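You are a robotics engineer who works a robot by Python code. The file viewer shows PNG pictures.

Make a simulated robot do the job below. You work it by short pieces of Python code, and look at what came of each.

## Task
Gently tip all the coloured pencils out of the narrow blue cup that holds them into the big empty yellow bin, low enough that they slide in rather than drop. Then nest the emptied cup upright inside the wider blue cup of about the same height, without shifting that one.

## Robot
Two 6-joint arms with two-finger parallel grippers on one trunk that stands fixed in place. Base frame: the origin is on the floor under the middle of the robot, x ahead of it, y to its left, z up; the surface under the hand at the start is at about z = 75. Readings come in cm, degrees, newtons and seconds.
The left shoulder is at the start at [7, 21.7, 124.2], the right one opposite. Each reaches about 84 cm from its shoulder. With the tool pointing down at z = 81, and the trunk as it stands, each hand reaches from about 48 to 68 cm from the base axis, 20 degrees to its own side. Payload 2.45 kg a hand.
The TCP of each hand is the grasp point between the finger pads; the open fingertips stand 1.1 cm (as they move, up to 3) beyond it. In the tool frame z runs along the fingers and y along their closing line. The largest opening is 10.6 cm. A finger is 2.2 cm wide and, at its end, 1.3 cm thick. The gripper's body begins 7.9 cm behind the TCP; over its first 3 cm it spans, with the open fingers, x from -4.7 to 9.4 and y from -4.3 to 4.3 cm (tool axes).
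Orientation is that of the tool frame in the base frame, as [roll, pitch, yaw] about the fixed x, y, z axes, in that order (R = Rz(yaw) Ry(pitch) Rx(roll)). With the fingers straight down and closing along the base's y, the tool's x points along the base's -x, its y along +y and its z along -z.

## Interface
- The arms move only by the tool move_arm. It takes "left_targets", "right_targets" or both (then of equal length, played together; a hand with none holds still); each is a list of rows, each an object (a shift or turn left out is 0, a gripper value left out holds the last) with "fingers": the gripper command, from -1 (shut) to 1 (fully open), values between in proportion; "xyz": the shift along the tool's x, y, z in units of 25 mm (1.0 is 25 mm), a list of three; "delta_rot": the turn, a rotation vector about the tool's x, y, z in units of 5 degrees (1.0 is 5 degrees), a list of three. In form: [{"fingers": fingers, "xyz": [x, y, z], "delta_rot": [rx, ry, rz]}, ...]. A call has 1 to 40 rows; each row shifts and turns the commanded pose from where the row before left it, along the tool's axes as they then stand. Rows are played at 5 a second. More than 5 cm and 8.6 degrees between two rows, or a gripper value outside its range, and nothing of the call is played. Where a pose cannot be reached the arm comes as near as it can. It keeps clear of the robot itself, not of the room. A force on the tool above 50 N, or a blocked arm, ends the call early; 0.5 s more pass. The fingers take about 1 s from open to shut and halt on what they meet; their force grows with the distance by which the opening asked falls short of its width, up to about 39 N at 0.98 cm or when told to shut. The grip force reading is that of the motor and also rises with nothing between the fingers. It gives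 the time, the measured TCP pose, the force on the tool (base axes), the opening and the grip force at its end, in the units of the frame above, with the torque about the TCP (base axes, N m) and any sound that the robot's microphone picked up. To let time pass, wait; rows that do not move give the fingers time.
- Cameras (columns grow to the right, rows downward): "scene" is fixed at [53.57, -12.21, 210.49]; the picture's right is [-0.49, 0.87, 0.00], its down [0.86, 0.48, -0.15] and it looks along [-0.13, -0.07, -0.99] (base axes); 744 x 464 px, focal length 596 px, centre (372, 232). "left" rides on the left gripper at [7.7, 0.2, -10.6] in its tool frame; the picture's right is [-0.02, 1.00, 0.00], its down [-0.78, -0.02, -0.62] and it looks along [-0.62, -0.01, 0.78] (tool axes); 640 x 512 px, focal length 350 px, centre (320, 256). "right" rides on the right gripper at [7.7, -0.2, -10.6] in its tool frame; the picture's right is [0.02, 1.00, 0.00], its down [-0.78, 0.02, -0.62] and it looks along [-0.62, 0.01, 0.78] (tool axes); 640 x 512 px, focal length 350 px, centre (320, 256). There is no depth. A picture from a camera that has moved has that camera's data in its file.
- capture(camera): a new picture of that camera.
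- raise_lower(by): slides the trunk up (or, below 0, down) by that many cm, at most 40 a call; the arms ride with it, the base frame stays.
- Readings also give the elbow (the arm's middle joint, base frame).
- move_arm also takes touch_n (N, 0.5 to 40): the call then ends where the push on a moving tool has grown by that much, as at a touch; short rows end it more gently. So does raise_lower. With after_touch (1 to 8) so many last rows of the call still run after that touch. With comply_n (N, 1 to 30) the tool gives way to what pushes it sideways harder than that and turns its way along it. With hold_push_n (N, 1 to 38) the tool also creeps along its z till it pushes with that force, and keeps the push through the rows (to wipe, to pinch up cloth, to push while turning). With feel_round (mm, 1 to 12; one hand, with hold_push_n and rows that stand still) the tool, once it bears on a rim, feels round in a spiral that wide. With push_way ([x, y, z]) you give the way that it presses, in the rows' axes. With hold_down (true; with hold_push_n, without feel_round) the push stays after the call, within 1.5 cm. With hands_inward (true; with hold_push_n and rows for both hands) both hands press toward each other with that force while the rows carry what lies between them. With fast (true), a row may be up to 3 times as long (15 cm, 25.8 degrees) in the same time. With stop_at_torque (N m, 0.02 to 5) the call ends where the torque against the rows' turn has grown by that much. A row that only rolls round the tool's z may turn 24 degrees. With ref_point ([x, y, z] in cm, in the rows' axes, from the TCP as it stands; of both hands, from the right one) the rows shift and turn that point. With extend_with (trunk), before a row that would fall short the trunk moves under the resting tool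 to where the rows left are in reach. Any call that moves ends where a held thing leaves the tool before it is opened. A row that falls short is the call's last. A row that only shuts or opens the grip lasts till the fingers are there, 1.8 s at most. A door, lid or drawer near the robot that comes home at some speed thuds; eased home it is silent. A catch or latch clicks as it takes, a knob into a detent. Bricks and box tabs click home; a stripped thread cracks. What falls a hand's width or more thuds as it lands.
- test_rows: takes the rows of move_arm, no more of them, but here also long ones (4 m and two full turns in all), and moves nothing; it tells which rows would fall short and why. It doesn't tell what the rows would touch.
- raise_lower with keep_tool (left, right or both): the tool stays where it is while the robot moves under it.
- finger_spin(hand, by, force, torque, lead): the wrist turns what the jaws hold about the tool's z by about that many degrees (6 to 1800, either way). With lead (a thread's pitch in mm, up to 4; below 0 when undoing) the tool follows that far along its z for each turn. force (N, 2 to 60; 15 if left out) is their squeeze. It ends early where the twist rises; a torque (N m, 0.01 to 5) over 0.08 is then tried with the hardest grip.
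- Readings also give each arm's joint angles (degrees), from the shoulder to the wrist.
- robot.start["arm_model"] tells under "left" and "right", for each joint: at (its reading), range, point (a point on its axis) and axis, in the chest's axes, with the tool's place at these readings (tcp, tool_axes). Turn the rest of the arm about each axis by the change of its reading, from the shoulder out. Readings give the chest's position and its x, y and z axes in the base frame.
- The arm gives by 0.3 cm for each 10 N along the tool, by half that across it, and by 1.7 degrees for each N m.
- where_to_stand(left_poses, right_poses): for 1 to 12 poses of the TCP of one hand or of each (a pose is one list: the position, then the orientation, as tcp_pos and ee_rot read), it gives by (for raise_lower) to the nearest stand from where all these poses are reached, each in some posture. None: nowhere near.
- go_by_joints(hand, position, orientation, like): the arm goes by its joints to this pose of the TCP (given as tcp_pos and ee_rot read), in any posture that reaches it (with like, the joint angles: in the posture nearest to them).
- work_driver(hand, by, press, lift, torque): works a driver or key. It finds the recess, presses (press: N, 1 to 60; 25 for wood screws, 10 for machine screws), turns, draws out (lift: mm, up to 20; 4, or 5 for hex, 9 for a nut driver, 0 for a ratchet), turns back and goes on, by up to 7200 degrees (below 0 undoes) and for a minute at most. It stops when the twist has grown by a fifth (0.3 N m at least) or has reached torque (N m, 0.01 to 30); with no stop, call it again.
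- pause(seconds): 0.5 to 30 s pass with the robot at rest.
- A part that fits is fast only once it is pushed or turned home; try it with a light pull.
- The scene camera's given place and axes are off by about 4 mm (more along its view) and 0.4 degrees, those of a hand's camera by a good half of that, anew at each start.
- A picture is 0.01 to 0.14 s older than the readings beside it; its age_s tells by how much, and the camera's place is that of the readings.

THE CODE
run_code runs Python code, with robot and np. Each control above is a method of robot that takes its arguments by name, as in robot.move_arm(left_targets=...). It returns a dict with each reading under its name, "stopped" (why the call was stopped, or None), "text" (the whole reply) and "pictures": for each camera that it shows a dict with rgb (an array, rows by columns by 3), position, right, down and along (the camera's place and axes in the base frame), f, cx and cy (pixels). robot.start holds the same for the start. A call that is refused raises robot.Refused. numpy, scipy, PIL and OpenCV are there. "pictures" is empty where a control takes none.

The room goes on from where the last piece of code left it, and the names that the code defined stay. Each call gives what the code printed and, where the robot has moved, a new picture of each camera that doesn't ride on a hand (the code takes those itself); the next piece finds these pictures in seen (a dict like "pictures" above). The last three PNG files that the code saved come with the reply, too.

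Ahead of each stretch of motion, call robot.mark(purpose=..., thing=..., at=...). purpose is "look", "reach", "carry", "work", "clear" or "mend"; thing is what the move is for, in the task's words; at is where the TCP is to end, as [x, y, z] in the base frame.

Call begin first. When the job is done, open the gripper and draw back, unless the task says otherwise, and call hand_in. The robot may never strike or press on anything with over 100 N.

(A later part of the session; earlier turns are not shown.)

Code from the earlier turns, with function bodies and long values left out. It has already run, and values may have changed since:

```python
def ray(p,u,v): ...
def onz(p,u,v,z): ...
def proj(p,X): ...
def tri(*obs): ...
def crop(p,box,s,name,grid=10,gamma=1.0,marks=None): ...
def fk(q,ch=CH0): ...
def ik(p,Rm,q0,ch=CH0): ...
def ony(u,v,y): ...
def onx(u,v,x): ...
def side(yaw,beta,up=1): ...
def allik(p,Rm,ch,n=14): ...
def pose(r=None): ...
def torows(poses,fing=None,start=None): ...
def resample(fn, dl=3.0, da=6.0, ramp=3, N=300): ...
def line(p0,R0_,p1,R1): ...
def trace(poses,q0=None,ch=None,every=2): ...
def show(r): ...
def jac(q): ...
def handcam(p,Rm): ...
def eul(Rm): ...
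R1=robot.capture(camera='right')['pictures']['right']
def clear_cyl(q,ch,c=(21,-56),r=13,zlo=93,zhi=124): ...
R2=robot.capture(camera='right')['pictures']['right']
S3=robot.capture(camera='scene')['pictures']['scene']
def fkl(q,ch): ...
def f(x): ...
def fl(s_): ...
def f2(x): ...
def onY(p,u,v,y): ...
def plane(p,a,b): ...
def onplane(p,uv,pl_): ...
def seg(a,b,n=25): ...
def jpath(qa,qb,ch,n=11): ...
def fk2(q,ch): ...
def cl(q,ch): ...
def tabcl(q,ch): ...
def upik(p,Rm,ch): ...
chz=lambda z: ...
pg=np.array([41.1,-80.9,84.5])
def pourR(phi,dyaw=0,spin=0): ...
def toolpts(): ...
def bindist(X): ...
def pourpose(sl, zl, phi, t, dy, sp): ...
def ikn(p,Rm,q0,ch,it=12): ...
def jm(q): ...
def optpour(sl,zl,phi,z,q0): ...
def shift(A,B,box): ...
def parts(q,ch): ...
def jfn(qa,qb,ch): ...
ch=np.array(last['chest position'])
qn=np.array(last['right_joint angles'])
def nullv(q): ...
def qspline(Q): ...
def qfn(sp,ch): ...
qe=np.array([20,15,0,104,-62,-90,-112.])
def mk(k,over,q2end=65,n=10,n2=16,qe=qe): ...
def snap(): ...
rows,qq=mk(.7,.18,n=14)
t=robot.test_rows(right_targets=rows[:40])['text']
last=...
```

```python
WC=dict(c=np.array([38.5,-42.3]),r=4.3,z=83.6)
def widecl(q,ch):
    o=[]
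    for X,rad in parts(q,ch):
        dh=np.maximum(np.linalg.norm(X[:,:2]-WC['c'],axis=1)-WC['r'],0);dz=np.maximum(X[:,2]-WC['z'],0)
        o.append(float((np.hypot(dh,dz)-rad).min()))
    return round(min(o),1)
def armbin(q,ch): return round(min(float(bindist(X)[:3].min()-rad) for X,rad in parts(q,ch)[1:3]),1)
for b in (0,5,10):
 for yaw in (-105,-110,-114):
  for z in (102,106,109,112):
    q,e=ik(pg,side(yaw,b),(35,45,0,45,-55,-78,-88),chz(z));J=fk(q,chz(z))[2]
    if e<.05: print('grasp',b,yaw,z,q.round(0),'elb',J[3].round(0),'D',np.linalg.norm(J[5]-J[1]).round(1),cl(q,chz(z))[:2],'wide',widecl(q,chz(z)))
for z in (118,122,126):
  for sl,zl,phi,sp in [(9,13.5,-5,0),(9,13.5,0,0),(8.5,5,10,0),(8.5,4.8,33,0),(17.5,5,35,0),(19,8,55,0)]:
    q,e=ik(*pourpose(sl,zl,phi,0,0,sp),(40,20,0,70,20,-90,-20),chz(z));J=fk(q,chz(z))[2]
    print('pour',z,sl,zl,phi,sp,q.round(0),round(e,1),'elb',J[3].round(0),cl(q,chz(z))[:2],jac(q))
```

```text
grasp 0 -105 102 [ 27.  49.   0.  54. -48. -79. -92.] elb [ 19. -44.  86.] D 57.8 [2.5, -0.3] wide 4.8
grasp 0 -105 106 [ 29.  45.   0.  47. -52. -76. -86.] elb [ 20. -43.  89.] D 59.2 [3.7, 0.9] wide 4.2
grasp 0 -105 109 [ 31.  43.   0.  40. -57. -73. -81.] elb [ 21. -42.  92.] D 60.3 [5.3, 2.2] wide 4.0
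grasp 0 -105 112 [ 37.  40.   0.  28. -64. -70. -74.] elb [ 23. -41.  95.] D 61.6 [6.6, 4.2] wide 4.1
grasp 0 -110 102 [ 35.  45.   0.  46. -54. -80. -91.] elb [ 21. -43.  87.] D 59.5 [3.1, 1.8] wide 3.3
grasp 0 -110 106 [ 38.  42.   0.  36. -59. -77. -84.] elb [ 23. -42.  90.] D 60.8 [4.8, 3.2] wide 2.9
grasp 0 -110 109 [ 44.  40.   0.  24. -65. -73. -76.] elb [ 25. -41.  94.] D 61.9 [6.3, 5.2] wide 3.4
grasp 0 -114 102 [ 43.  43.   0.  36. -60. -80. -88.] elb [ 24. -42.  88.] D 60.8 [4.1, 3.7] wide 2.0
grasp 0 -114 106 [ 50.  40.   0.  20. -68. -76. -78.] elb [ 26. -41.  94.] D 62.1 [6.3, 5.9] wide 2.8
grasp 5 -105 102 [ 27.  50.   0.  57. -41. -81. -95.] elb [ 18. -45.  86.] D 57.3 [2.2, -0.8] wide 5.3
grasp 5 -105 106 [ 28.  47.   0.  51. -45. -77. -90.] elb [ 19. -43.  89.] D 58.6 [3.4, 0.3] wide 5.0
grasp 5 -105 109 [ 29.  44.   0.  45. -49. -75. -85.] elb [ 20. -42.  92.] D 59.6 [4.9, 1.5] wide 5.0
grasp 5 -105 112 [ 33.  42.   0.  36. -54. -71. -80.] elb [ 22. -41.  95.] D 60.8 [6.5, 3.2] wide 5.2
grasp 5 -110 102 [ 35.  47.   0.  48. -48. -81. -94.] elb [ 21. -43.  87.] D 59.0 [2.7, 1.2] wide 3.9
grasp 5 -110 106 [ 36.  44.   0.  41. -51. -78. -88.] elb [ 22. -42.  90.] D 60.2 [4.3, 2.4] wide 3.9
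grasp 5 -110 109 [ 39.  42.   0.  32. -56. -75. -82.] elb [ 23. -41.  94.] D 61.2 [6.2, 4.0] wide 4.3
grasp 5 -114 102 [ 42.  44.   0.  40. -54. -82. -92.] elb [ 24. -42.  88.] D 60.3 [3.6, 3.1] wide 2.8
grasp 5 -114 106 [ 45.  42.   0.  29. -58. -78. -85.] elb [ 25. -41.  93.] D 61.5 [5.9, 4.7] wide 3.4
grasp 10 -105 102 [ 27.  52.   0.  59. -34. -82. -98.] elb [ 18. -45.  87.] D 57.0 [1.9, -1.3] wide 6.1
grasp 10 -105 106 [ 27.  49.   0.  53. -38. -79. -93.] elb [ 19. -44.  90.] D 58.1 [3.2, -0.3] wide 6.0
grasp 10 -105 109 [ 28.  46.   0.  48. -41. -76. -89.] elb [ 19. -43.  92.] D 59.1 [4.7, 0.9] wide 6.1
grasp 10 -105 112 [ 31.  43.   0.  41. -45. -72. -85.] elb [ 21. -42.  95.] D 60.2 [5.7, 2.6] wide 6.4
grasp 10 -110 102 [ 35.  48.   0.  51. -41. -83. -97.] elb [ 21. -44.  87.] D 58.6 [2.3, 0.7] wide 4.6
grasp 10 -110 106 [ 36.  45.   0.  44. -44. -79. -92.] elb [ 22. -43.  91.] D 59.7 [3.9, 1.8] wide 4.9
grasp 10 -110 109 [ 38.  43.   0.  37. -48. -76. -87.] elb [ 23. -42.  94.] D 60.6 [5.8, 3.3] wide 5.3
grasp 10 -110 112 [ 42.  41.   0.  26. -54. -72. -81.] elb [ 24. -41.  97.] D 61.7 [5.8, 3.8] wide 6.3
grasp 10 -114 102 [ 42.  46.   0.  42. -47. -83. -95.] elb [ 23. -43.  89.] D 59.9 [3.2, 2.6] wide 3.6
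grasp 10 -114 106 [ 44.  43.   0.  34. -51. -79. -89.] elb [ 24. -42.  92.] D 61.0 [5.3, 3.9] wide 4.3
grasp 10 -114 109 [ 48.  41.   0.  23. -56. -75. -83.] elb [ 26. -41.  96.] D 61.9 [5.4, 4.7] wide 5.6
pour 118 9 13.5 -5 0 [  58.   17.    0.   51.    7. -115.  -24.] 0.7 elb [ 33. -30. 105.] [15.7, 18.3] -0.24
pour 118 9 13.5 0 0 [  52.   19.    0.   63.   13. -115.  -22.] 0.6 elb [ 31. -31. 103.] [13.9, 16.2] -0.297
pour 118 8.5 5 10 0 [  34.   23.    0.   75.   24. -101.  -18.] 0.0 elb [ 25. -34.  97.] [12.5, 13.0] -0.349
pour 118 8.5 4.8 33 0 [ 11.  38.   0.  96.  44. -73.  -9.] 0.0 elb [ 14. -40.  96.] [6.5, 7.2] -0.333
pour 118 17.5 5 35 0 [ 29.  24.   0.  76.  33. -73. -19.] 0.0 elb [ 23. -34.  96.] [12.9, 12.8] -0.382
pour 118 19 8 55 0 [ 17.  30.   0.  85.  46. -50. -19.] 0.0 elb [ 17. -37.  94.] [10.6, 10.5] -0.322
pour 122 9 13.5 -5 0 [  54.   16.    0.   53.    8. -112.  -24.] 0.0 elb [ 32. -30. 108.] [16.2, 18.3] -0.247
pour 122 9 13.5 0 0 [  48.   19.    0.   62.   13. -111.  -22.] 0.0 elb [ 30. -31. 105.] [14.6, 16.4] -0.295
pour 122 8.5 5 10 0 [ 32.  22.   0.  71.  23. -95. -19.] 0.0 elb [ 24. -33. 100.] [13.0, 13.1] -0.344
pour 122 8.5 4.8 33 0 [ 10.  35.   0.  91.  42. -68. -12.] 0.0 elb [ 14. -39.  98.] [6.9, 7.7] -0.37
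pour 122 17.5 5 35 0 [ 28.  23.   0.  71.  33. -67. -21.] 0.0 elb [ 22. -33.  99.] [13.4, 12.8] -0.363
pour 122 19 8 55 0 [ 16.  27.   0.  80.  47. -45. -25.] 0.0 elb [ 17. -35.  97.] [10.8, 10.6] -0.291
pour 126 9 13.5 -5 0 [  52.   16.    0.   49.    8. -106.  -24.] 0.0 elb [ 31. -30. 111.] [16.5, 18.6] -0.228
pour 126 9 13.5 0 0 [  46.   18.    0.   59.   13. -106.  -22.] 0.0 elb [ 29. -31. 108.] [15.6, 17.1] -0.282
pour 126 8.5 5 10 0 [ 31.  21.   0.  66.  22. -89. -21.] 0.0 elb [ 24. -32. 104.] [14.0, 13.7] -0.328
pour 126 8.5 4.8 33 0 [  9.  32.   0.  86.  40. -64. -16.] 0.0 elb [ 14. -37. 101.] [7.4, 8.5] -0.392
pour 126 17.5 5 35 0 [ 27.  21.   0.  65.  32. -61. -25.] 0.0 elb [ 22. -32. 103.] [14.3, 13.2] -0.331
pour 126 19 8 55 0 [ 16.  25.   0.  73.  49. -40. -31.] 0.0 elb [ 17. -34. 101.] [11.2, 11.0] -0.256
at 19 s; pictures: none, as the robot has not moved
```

```python
ch=np.array(last['chest position']);qn=np.array(last['right_joint angles'])
pI=np.array([48,-62,97.]);RI=side(-98,10)
qI,e=ik(pI,RI,(35,25,0,80,-55,-88,-110),chz(108));print(qI,e,[min(cl(qI,chz(z))) for z in (146,136,126,116,108)],widecl(qI,chz(108)),armbin(qI,chz(108)))
sp=qspline([qn,[14,45,0,122,8,-62,-58],qI])
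for s in np.linspace(0,1,9):
    q=sp(s);p,Rm,J=fk(q,ch);print(p.round(0),J[3].round(0),cl(q,ch),jac(q))
fn=qfn(sp,ch);rowsB=torows(resample(fn,3.5,7.8,ramp=2),start=fn(0))
print(len(rowsB),robot.test_rows(right_targets=rowsB)['text'])
q=qI
for s in np.linspace(0,1,6):
    p,Rm=line(pI,RI,pg-6*side(-108,0)[:,2]+[0,0,1.5],side(-106,3))(s);q,e=ik(p,Rm,q,chz(108));print(p,q.round(0),cl(q,chz(108)),widecl(q,chz(108)),armbin(q,chz(108)))
```

```text
[  28.62   34.96    0.     88.74  -49.77 -100.93 -116.42] 2.099478255310043e-14 [9.1, 9.2, 8.8, 7.6, 7.1] 4.3 8.2
[ 54. -22. 139.] [ 12. -49. 134.] [2.0, 4.5, 22.4, 23.6] -0.062
[ 57. -28. 140.] [ 13. -46. 130.] [2.8, 6.0, 21.3, 22.5] -0.106
[ 60. -33. 139.] [ 14. -44. 127.] [3.1, 7.8, 20.6, 21.3] -0.156
[ 61. -39. 138.] [ 15. -42. 126.] [4.2, 9.0, 20.0, 20.2] -0.202
[ 61. -45. 137.] [ 16. -41. 125.] [5.5, 9.1, 19.6, 19.4] -0.242
[ 59. -51. 136.] [ 18. -40. 125.] [6.8, 9.3, 18.9, 19.1] -0.276
[ 57. -56. 135.] [ 19. -39. 125.] [8.1, 9.5, 17.7, 15.8] -0.303
[ 53. -60. 134.] [ 20. -39. 125.] [9.2, 9.5, 15.9, 12.4] -0.322
[ 48. -62. 135.] [ 21. -39. 126.] [9.9, 9.2, 13.9, 9.4] -0.335
21 every row is in reach
[ 48. -62.  97.] [  29.   35.    0.   89.  -50. -101. -116.] [7.1, 8.8, 12.8, 8.9] 4.3 8.2
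[ 46.99 -64.64  94.8 ] [  26.   38.    0.   85.  -48.  -99. -111.] [6.1, 6.8, 12.3, 9.3] 4.1 6.2
[ 45.98 -67.28  92.6 ] [  24.   40.    0.   80.  -47.  -97. -106.] [5.5, 5.4, 12.5, 10.5] 3.5 4.0
[ 44.97 -69.92  90.4 ] [  23.   41.    0.   75.  -47.  -94. -101.] [5.2, 4.4, 13.2, 12.4] 2.8 2.2
[ 43.96 -72.55  88.2 ] [ 24.  42.   0.  67. -48. -90. -96.] [5.0, 3.7, 14.3, 12.4] 2.0 2.4
[ 42.95 -75.19  86.  ] [ 26.  41.   0.  58. -50. -86. -91.] [5.1, 3.4, 15.4, 12.8] 1.6 4.4
at 19 s; pictures: scene
```

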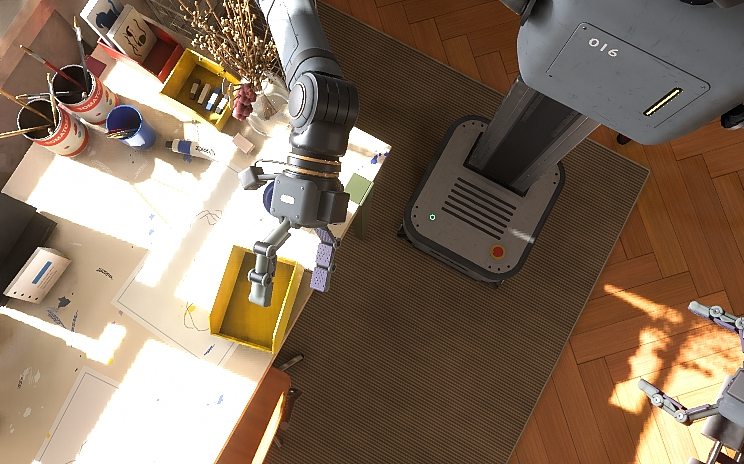

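```python
pI=np.array([46.5,-66,97.]);RI=side(-102,10)
qI,e=ik(pI,RI,(35,25,0,80,-55,-88,-110),chz(108));c_=[min(cl(qI,chz(z))) for z in (146,136,126,116,108)]+[widecl(qI,chz(108)),armbin(qI,chz(108))];print(qI,e,c_)
sp=qspline([qn,[14,45,0,122,8,-62,-58],qI])
fn=qfn(sp,ch);rowsB=torows(resample(fn,3.5,7.8,ramp=2),start=fn(0))
t=robot.test_rows(right_targets=rowsB)['text'];print(t)
assert min(c_)>3.5 and 'every row' in t
robot.mark(purpose='reach',thing='narrow blue cup',at=pI.tolist())
last=robot.move_arm(right_targets=rowsB);show(last)
S6,R6,L6=snap()
qn=np.array(last['right_joint angles'])
assert last['stopped'] is None and np.abs(qn-qI).max()<4
last=robot.raise_lower(by=-37.5);print(last['text'])
S7,R7,L7=snap();pose7=pose()
crop(R6,(0,0,640,512),2,'r6.png',grid=50)
crop(R7,(0,0,640,512),2,'r.png',grid=50)
crop(L7,(130,130,560,450),3,'a.png',grid=20,gamma=0.8)
```

```text
[  29.6    39.93    0.     83.27  -45.99 -100.67 -113.13] 4.1425437069396833e-14 [6.2, 7.0, 5.8, 4.6, 5.5, 5.5, 8.9]
every row is in reach
stopped None
t 24.3
right_tcp_pos [46.68, -66.19, 134.98]
right_ee_rot [179.3, -80.2, -101.4]
right_wrist_force [-0.3, 0.6, 0.3]
right_moment [-0.01, 0.02, 0.0]
right_finger_gap 10.57
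right_finger_force 0.0
right_joint angles [29.5, 40.2, 0.0, 83.3, -45.7, -100.7, -113.1]
right_elbow [20.74, -41.29, 127.24]
chest position [0.28, -0.14, 146.04]
t: 29.6
left_tcp_pos: [37.31, 23.18, 96.2]
left_ee_rot: [-166.1, 42.3, 95.8]
left_wrist_force: [0.6, 0.4, 0.4]
left_moment: [0.01, -0.02, 0.02]
left_finger_gap: 10.6
left_finger_force: 0.1
left_joint angles: [-7.8, 115.8, 0.0, 116.7, 156.9, -69.5, -81.0]
left_elbow: [11.62, 48.36, 120.63]
right_tcp_pos: [46.7, -66.12, 97.48]
right_ee_rot: [179.4, -80.0, -101.3]
right_wrist_force: [-0.7, -0.3, -0.1]
right_moment: [-0.03, -0.03, 0.01]
right_finger_gap: 10.57
right_finger_force: 0.1
right_joint angles: [29.5, 40.0, 0.0, 83.2, -45.9, -100.6, -113.0]
right_elbow: [20.72, -40.62, 89.95]
trunk travel left (down, up): [-55.4, 38.6]
chest position: [0.18, 0.08, 108.77]
chest axes: [[1.0, 0.0, -0.0026], [0.0, 1.0, 0.0002], [0.0026, -0.0002, 1.0]]
stops so far: 1
at 30 s; pictures: scene, r6.png, r.png, a.png
```

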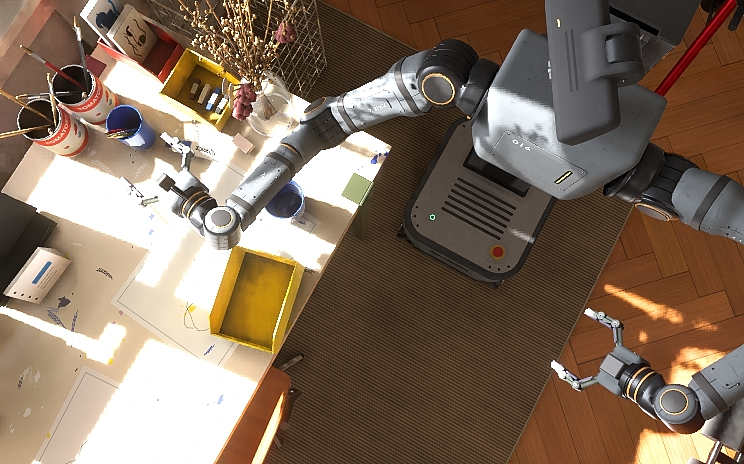

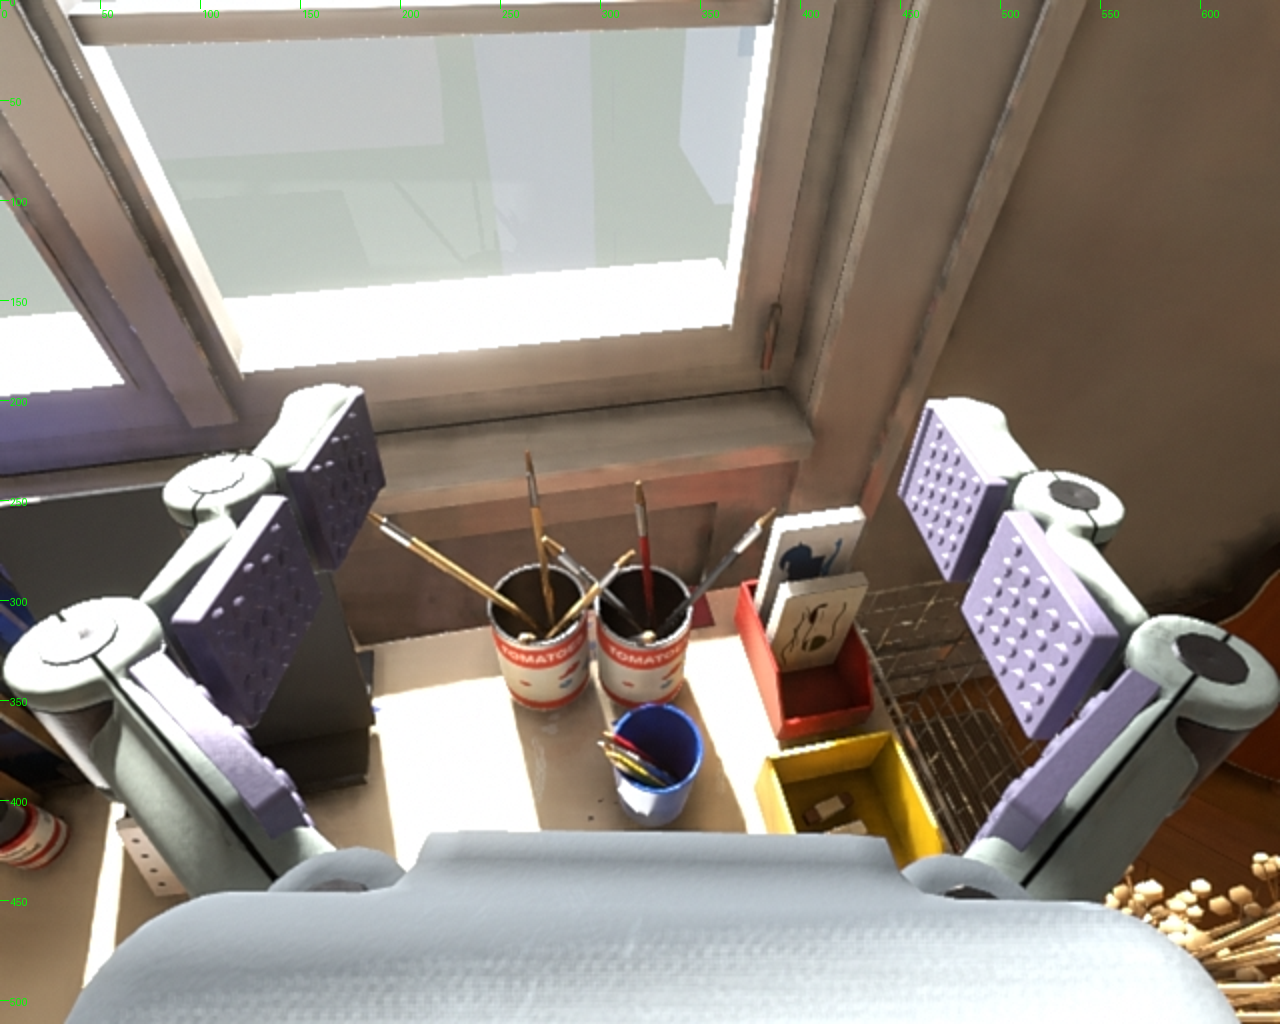

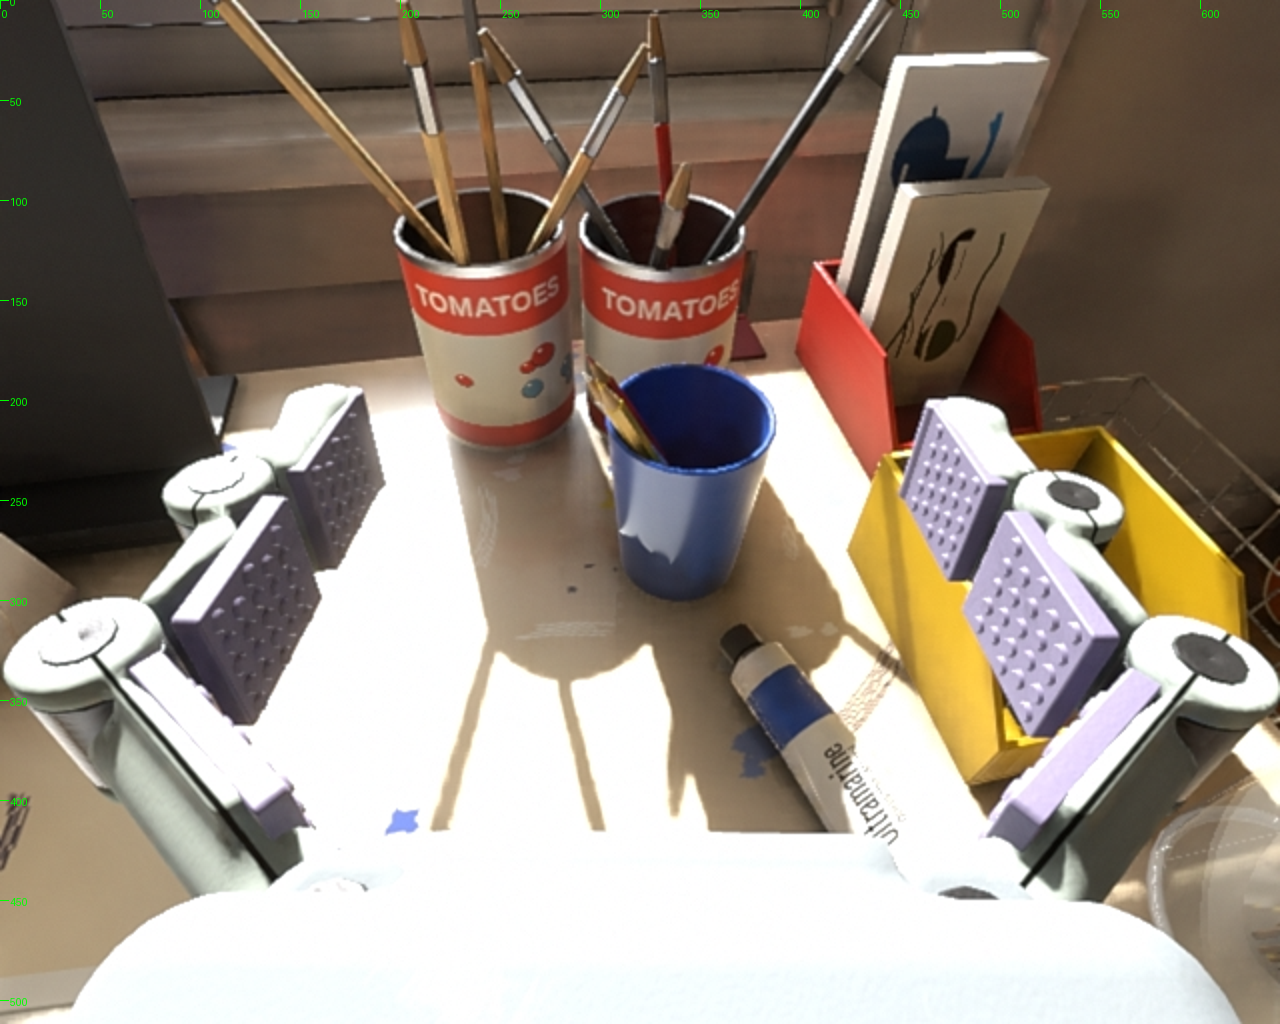

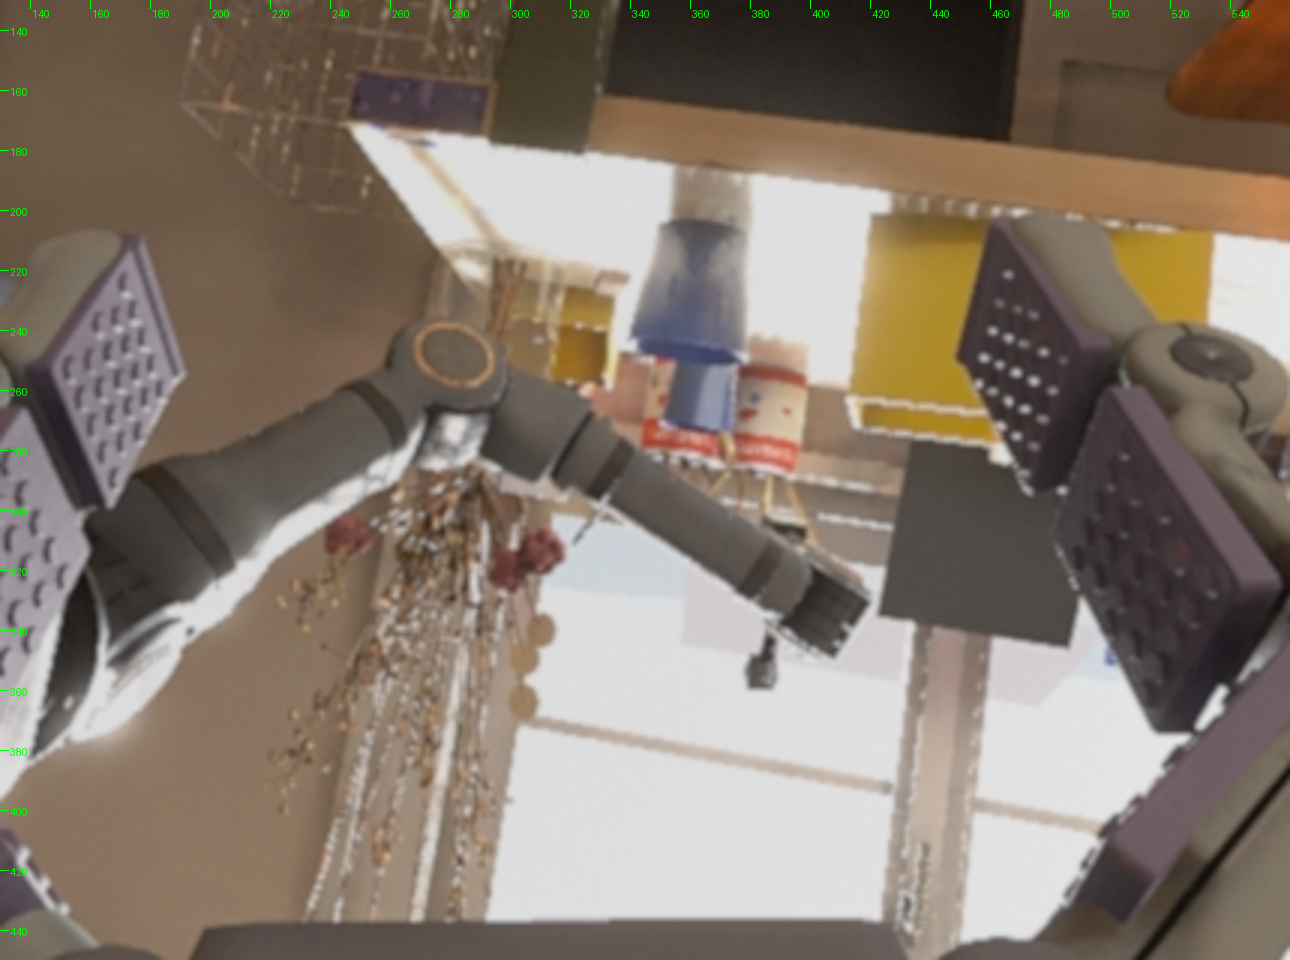

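```python
crop(R7,(270,165,410,335),8,'a.png',gamma=0.8)
crop(R6,(280,335,370,420),12,'b.png',gamma=0.8)
crop(L7,(320,185,470,300),9,'c.png')
```

```text
at 30 s; pictures: a.png, b.png, c.png
```

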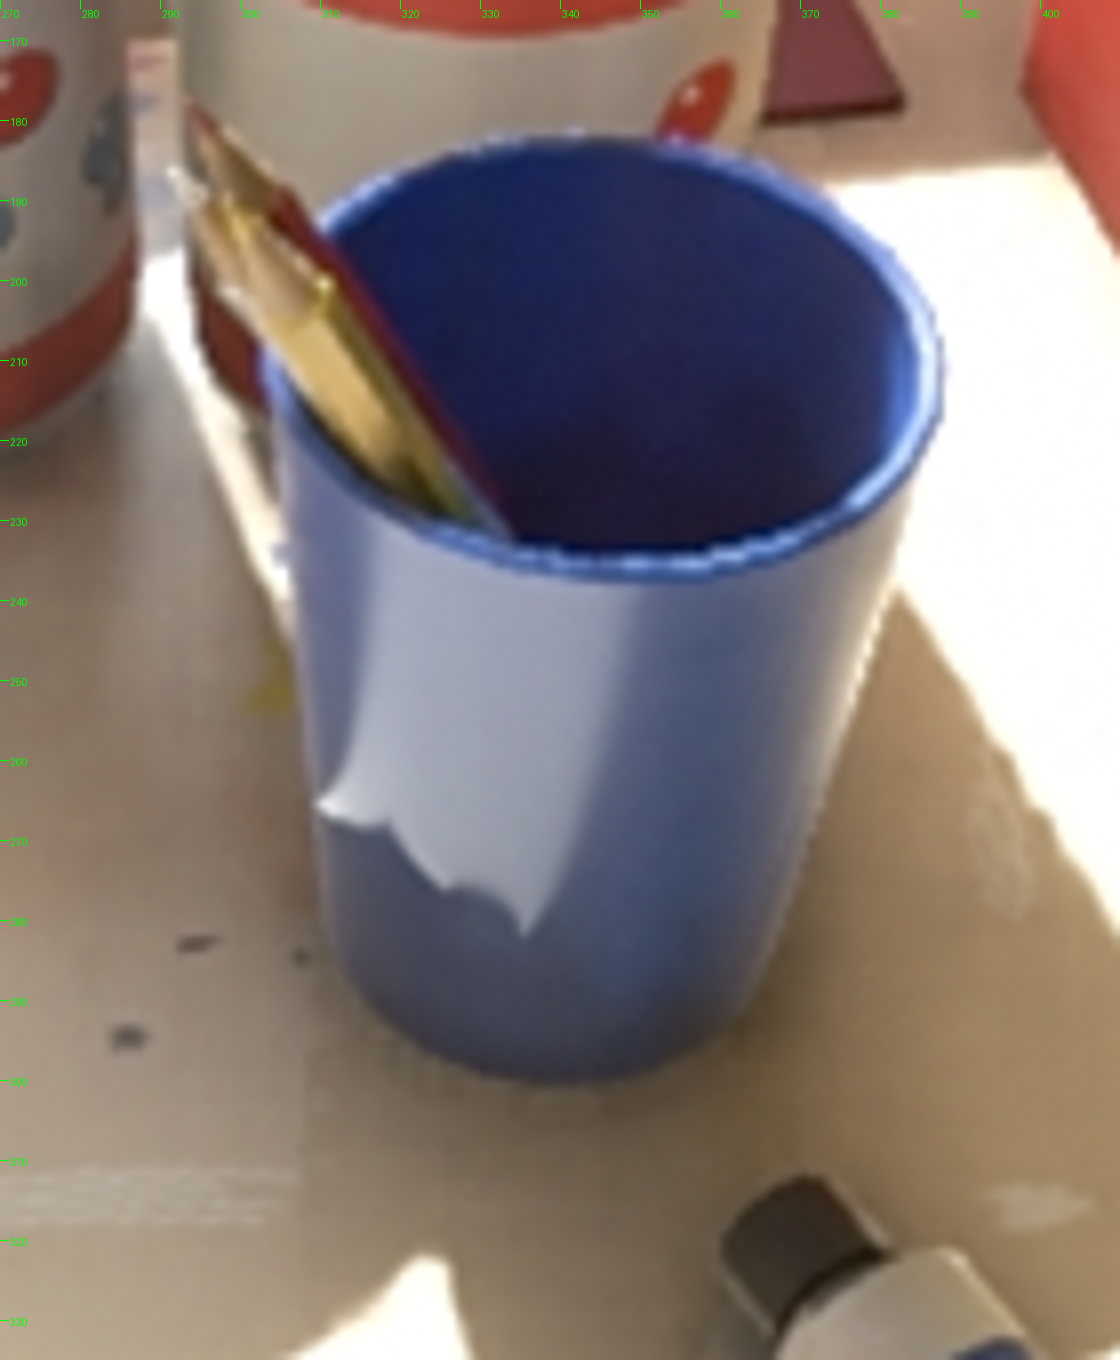

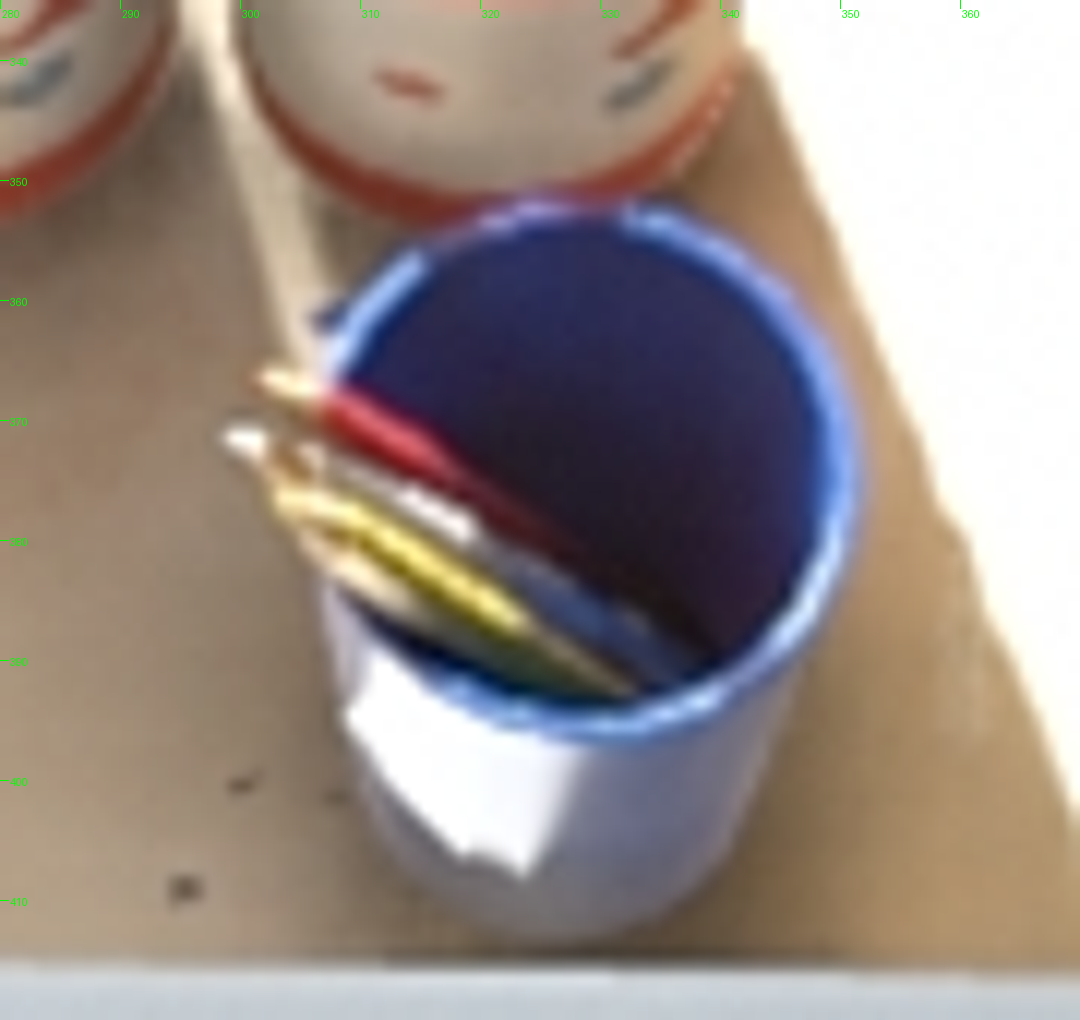

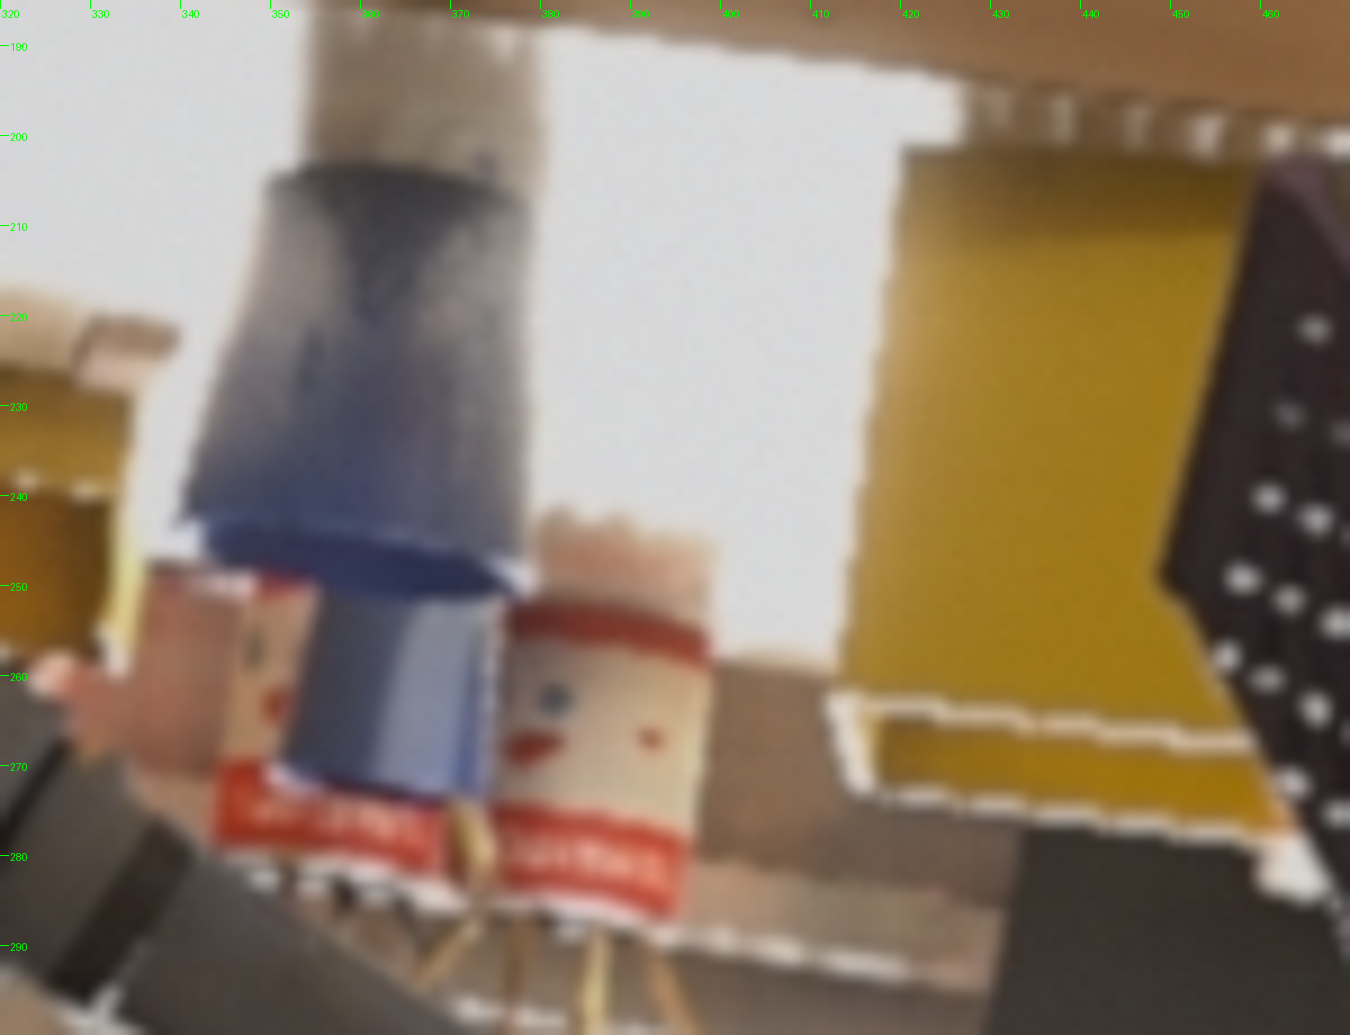

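```python
crop(R1,(150,0,450,260),5,'a.png')
crop(R2,(210,0,440,200),6,'b.png')
crop(R7,(70,180,570,380),3,'c.png',grid=20)
```

```text
at 30 s; pictures: a.png, b.png, c.png
```

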